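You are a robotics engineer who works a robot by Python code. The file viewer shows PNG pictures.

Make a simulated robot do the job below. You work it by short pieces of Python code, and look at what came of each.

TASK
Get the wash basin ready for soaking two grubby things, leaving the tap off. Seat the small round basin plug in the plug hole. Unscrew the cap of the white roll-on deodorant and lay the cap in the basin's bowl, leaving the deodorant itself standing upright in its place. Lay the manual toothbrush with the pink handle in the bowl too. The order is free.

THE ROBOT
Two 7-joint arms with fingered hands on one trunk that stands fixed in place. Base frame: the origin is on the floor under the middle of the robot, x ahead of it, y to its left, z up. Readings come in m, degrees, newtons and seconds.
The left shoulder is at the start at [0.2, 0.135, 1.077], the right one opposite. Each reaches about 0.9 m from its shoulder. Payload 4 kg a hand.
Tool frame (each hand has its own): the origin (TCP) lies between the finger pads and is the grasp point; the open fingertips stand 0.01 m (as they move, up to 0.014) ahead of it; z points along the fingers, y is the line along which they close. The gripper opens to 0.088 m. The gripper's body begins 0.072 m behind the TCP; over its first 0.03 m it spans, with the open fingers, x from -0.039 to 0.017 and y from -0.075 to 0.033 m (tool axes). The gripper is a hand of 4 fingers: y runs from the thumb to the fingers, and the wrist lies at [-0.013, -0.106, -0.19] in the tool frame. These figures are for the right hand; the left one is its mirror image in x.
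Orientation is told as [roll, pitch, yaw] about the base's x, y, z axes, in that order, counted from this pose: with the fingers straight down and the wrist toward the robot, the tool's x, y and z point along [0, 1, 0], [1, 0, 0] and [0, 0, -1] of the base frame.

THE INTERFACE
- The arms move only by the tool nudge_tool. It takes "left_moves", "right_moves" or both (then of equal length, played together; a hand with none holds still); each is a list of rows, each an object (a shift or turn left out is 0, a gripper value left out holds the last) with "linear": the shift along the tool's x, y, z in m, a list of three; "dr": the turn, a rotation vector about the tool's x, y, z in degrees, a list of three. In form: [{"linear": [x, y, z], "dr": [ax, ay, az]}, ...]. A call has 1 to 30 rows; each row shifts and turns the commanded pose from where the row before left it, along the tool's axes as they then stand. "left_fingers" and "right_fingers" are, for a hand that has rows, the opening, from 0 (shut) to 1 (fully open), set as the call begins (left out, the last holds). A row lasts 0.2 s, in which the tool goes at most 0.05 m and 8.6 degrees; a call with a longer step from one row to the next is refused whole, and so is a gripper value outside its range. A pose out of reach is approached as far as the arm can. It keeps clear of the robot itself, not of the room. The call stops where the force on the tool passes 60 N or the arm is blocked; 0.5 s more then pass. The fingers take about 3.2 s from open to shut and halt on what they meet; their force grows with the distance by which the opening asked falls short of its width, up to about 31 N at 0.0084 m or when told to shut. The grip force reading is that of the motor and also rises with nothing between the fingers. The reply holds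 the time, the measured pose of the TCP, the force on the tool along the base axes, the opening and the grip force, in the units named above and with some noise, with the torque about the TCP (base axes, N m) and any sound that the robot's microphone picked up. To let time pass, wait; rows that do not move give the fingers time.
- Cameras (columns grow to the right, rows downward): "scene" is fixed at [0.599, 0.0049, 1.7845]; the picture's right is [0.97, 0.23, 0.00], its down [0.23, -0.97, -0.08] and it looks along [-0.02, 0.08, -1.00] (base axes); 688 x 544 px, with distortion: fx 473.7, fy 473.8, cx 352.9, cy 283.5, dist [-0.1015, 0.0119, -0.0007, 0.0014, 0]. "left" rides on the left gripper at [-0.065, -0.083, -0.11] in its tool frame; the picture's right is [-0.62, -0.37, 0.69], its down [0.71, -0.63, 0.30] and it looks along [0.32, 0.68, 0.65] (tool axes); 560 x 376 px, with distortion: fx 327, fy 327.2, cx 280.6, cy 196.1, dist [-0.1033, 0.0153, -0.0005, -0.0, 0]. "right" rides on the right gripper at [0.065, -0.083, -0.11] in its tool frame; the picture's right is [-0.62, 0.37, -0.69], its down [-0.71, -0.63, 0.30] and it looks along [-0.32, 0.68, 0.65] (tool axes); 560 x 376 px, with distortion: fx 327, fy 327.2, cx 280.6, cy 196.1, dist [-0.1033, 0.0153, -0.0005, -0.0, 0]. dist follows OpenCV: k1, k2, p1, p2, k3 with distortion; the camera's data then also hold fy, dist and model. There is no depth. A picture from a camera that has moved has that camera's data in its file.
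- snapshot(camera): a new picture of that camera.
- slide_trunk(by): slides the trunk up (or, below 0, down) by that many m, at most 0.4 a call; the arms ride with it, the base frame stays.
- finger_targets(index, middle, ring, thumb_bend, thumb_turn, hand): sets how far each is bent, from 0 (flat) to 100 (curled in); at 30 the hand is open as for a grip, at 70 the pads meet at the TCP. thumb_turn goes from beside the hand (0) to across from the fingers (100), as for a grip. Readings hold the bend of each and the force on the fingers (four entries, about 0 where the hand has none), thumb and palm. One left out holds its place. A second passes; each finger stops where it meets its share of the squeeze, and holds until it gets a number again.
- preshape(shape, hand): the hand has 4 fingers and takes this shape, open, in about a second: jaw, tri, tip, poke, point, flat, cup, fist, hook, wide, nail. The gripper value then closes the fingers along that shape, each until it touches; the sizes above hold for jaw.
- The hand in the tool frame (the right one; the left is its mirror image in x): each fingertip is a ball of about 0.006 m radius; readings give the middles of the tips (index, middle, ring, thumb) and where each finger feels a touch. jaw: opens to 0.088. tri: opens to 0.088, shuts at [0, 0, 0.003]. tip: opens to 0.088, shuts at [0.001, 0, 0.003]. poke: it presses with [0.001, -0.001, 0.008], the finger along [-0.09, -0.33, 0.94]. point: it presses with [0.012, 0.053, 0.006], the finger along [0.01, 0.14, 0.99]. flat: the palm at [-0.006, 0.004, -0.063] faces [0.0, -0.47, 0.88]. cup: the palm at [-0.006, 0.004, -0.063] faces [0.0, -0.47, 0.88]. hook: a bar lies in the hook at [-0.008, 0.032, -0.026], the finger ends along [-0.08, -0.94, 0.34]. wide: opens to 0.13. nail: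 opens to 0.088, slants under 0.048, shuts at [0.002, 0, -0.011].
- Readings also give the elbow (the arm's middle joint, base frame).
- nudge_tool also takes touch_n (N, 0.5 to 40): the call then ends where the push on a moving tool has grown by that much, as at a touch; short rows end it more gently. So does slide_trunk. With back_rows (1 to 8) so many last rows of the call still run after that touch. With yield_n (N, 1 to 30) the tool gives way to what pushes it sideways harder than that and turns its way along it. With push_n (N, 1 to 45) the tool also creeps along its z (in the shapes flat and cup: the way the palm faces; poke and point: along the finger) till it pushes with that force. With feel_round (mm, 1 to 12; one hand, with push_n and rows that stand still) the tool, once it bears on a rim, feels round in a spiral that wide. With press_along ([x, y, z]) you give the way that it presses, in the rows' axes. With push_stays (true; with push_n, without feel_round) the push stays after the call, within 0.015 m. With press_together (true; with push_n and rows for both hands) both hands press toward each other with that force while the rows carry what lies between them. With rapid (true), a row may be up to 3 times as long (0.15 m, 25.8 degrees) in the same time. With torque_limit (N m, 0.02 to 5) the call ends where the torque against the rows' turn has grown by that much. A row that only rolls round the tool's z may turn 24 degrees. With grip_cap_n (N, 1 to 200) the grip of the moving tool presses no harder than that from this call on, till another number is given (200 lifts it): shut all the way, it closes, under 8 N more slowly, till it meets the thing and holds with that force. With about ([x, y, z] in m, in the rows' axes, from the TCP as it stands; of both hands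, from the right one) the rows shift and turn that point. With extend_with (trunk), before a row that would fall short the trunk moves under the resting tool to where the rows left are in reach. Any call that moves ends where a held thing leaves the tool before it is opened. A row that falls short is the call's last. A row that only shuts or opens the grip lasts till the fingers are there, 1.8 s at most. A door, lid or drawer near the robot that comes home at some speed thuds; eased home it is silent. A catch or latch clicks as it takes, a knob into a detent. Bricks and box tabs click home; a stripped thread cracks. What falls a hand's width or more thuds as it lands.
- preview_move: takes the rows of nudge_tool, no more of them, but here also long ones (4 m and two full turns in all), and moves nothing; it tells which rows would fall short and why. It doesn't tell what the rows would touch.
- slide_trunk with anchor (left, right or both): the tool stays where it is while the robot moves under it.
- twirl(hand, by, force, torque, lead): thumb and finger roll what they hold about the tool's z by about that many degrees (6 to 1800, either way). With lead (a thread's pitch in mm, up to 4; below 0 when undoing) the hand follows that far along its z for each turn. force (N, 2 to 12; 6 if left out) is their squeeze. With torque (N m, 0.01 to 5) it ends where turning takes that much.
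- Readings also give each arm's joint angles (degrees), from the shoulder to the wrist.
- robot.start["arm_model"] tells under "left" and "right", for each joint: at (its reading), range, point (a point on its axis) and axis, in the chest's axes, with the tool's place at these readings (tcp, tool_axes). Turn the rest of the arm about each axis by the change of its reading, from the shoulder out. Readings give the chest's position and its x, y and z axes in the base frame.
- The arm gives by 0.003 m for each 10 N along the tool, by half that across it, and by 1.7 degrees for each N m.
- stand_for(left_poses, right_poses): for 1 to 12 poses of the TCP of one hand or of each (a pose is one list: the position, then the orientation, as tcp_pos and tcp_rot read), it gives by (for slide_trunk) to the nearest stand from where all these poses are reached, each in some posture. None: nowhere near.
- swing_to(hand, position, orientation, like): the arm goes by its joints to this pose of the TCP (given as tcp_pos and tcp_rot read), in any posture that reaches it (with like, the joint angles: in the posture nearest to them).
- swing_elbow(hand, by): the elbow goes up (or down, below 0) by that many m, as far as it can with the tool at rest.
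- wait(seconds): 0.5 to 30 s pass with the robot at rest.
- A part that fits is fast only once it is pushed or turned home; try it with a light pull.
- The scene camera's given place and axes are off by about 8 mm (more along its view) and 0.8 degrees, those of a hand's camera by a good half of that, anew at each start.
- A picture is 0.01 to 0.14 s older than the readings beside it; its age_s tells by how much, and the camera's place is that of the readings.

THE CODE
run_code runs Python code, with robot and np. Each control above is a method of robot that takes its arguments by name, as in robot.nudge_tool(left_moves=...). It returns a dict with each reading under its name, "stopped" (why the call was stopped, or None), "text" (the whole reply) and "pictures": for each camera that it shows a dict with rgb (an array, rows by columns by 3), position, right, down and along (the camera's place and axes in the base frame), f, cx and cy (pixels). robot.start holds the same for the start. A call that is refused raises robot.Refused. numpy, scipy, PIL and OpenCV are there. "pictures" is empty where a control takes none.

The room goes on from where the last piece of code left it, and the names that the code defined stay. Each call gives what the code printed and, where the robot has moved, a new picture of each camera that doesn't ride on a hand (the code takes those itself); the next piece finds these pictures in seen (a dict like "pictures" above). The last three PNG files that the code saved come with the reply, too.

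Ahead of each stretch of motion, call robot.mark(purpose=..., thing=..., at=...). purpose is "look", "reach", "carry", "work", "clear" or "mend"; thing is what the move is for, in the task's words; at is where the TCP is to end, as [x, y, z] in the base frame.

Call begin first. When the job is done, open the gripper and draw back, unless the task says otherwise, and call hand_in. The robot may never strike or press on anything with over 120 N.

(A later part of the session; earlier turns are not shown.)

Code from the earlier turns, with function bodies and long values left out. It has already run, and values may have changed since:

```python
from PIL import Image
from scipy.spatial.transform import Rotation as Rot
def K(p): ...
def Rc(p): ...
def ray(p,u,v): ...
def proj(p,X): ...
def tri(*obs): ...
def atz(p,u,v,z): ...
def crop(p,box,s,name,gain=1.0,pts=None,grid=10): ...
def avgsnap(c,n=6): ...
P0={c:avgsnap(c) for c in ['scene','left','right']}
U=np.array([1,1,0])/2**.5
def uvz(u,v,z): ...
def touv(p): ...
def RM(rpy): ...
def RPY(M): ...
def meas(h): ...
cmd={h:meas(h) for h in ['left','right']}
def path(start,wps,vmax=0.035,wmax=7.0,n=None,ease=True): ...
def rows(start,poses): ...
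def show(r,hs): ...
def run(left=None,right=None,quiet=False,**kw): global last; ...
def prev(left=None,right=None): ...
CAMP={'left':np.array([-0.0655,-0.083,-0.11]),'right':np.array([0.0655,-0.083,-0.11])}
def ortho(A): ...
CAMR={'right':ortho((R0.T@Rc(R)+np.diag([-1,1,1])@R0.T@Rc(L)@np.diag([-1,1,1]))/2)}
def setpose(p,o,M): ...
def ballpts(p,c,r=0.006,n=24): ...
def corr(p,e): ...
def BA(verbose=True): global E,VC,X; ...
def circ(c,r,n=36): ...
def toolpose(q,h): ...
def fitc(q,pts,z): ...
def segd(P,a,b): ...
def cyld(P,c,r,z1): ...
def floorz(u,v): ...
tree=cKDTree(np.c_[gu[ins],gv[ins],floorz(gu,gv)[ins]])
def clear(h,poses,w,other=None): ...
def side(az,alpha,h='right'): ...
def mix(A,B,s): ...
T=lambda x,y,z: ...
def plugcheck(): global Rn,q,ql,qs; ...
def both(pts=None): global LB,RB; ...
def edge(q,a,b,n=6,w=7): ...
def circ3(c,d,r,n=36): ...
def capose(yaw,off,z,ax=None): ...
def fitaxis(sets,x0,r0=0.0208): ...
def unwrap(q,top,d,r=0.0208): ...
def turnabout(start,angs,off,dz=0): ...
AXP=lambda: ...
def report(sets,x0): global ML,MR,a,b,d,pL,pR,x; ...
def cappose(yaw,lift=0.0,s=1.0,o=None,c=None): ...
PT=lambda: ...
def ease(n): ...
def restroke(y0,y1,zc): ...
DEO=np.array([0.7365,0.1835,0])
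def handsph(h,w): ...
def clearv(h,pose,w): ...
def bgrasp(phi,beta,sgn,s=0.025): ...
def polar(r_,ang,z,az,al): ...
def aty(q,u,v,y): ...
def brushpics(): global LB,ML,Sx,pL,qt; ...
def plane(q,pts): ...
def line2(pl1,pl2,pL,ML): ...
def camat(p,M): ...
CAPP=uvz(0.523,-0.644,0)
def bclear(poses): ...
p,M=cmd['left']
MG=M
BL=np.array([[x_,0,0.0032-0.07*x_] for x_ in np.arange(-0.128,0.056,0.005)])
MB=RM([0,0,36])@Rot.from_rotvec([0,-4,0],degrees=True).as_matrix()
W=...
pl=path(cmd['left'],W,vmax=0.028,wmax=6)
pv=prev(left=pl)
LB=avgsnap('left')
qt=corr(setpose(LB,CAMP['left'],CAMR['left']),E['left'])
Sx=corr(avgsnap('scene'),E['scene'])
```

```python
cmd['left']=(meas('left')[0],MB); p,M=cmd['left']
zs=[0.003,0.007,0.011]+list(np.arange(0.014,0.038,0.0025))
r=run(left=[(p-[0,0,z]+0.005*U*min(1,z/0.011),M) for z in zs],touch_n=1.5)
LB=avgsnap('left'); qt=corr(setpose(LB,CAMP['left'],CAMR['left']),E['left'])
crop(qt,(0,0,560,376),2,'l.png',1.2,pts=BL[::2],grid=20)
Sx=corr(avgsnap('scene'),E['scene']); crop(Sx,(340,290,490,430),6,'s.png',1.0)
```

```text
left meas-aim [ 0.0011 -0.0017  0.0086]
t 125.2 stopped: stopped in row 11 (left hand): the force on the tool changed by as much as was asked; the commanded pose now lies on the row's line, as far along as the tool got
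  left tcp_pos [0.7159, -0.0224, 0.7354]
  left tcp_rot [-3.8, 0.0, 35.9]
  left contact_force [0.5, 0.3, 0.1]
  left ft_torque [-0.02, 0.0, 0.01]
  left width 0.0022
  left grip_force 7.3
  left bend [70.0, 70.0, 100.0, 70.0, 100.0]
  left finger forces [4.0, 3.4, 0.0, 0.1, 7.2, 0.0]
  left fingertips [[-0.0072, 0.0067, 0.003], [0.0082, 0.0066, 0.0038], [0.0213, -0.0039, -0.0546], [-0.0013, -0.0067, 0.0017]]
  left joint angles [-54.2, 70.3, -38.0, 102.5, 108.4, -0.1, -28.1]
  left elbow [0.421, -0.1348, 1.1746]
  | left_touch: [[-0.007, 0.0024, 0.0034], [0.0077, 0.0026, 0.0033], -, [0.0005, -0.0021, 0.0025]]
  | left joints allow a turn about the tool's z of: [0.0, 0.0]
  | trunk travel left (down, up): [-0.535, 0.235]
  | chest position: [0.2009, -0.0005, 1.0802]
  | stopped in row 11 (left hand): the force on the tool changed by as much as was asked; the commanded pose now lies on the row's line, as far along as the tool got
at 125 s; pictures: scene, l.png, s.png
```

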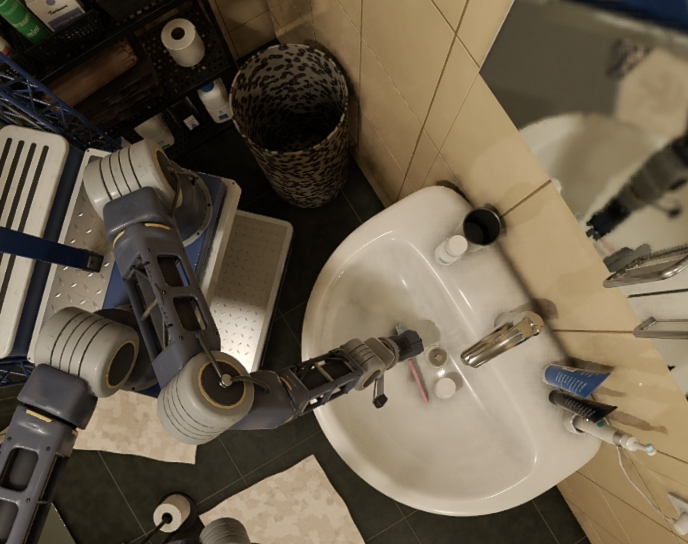

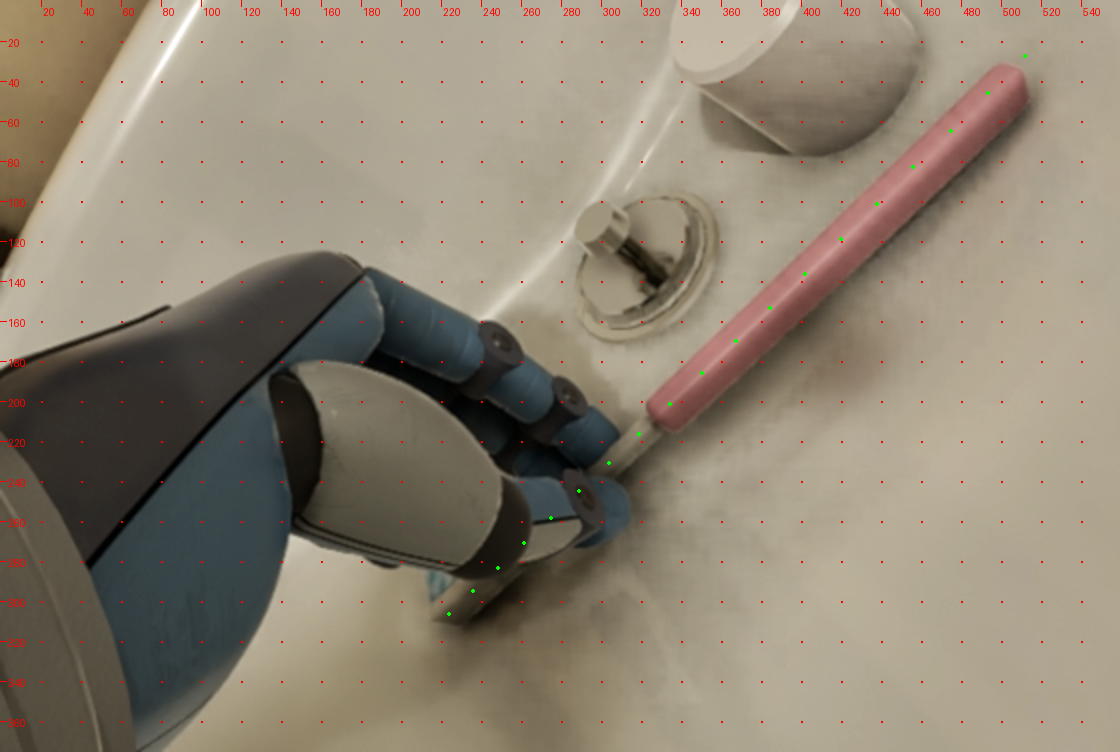

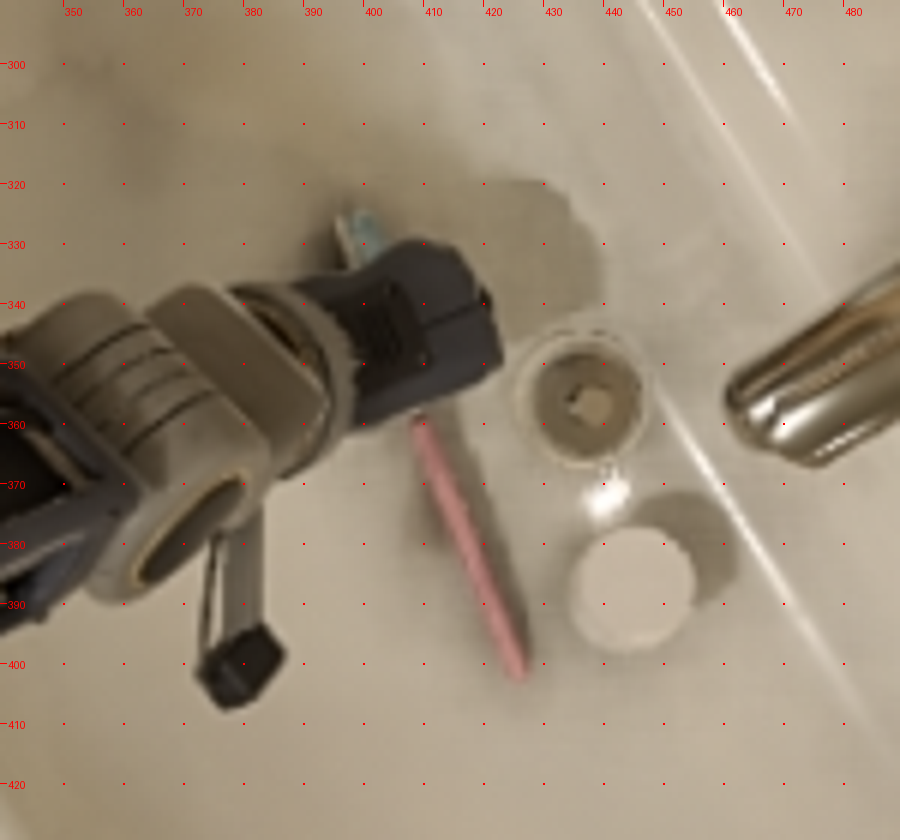

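```python
END=(np.array([0.58,0.10,1.03]),RM([0,0,10]))
robot.mark(purpose='clear',thing='toothbrush with the pink handle',at=[0.58,0.10,1.03])
cmd['left']=(meas('left')[0],MB); p,M=cmd['left']
ps=[(p+[0,0,z],M) for z in (0,0,0.001,0.002,0.004)]
ps+=path(ps[-1],[(p+[-0.002,0.001,0.045],M),END],vmax=0.035)
clear('left',ps,0.02); pv=prev(left=ps); assert 'every row is in reach' in pv['text']
r=run(left=ps,left_fingers=0.35)
Sx=corr(avgsnap('scene'),E['scene']); crop(Sx,(370,290,490,430),7,'s.png',1.0)
LB=avgsnap('left'); crop(corr(LB,E['left']),(0,0,560,376),2,'l.png',1.2,grid=40)
A_=Image.fromarray(P0['scene']['rgb']).crop((400,160,688,480)).resize((576,640),Image.BICUBIC); B_=Image.fromarray(Sx['rgb']).crop((400,160,688,480)).resize((576,640),Image.BICUBIC)
Image.fromarray(np.hstack([np.array(A_),np.array(B_)])).save('r.png')
```

```text
left {'wall': (0.223, 'fing', 4), 'basin': (-0.002, 'ttip', 1), 'spout': (0.057, 'palm', 8), 'lever': (0.078, 'palm', 10), 'tap': (0.132, 'fing', 0), 'deo': (0.11, 'fing', 14), 'cup': (0.159, 'fing', 13), 'brush': (0.208, 'fing', 14), 'plug': (0.038, 'fing', 0)}
every row is in reach
left fingertips at the last pose, as now bent (base frame): [[0.59, 0.095, 1.027], [0.587, 0.11, 1.027], [0.574, 0.121, 1.085], [0.575, 0.1, 1.028]]
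left meas-aim [0.003  0.001  0.0001]
t 130.1 stopped: None
  left tcp_pos [0.583, 0.101, 1.0301]
  left tcp_rot [-0.1, -0.1, 10.2]
  left contact_force [0.8, -0.8, 0.0]
  left ft_torque [-0.04, -0.01, 0.0]
  left width 0.0301
  left grip_force 0.0
  left bend [56.0, 56.0, 95.0, 56.0, 100.0]
  left finger forces [0.0, 0.1, 0.0, 0.0, 0.0, 0.0]
  left fingertips [[-0.0076, 0.0201, 0.0029], [0.0083, 0.0216, 0.0044], [0.0213, -0.006, -0.0472], [0.0002, -0.0218, 0.0031]]
  left joint angles [-38.0, 0.8, -30.0, 138.5, 116.0, -11.6, -101.5]
  left elbow [0.242, 0.1274, 1.441]
  | left joints allow a turn about the tool's z of: [0.0, -320.0]
  | trunk travel left (down, up): [-0.535, 0.235]
  | chest position: [0.2007, -0.0002, 1.0799]
at 130 s; pictures: scene, s.png, l.png, r.png
```

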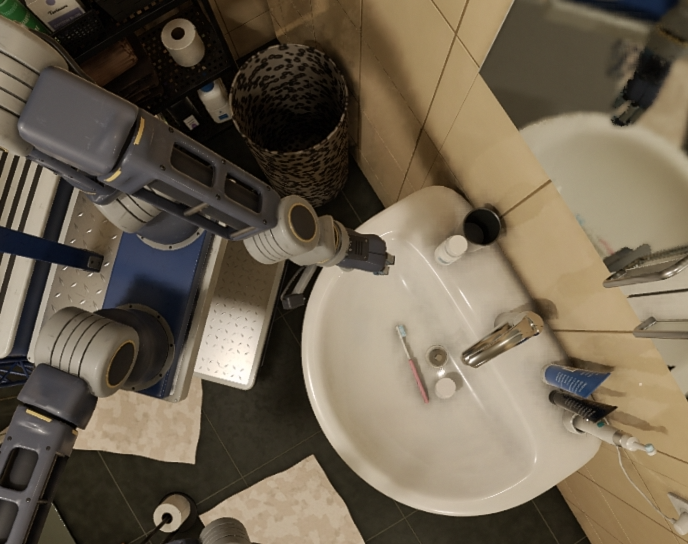

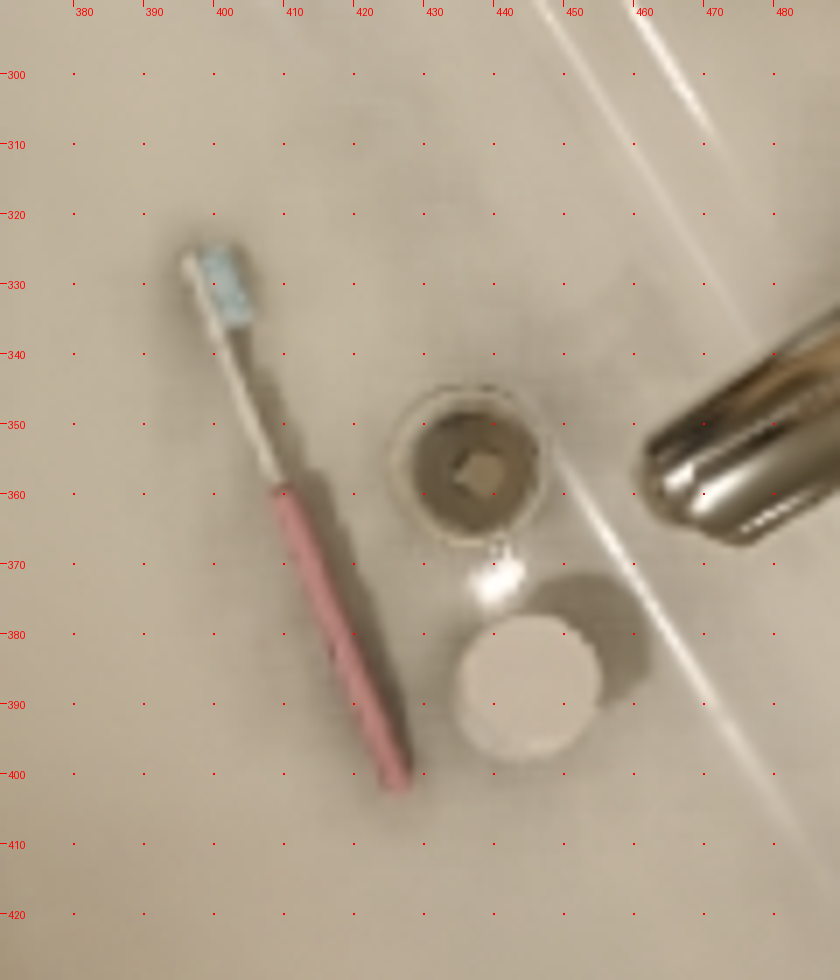

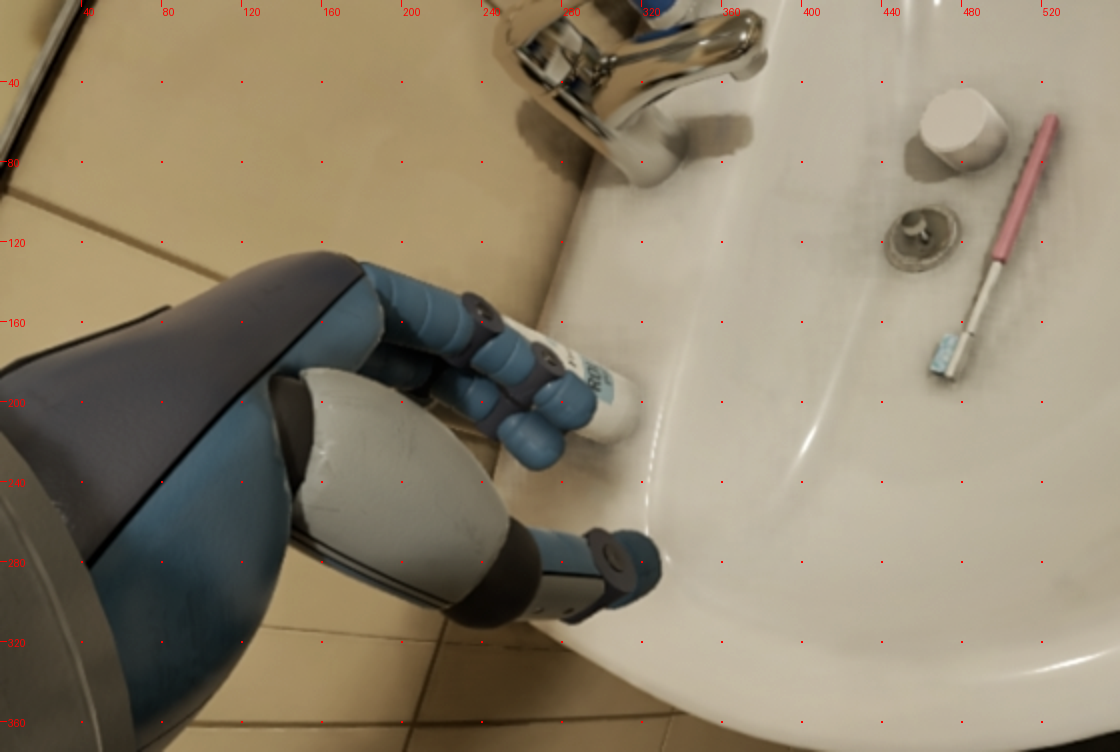

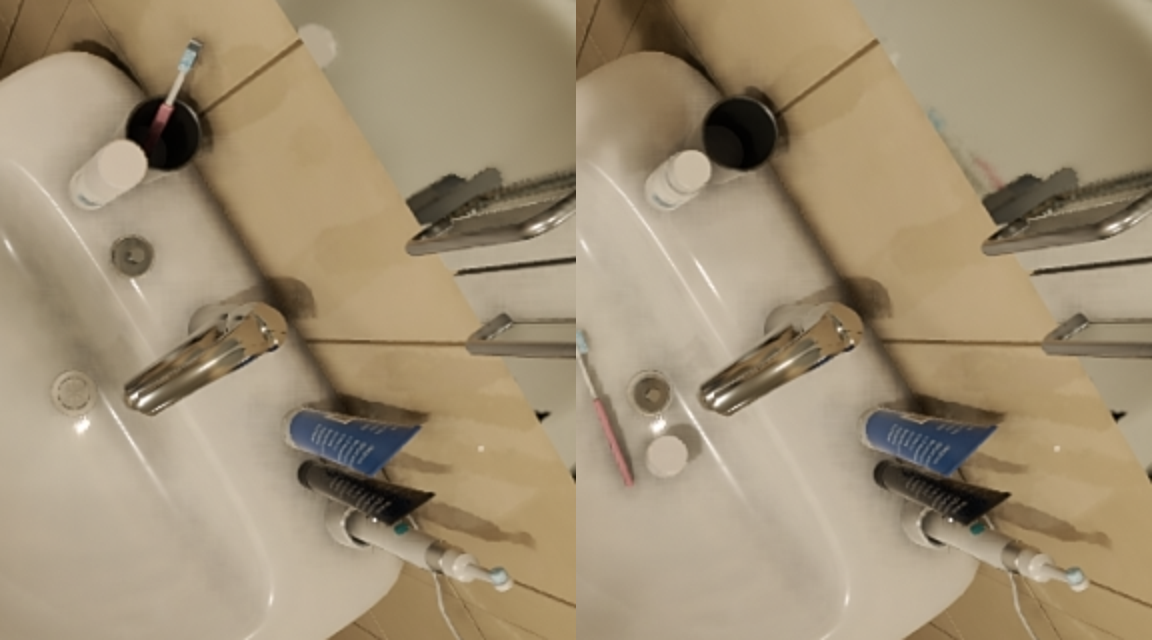

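Request:
hand_in()

```text
Handed in.
```

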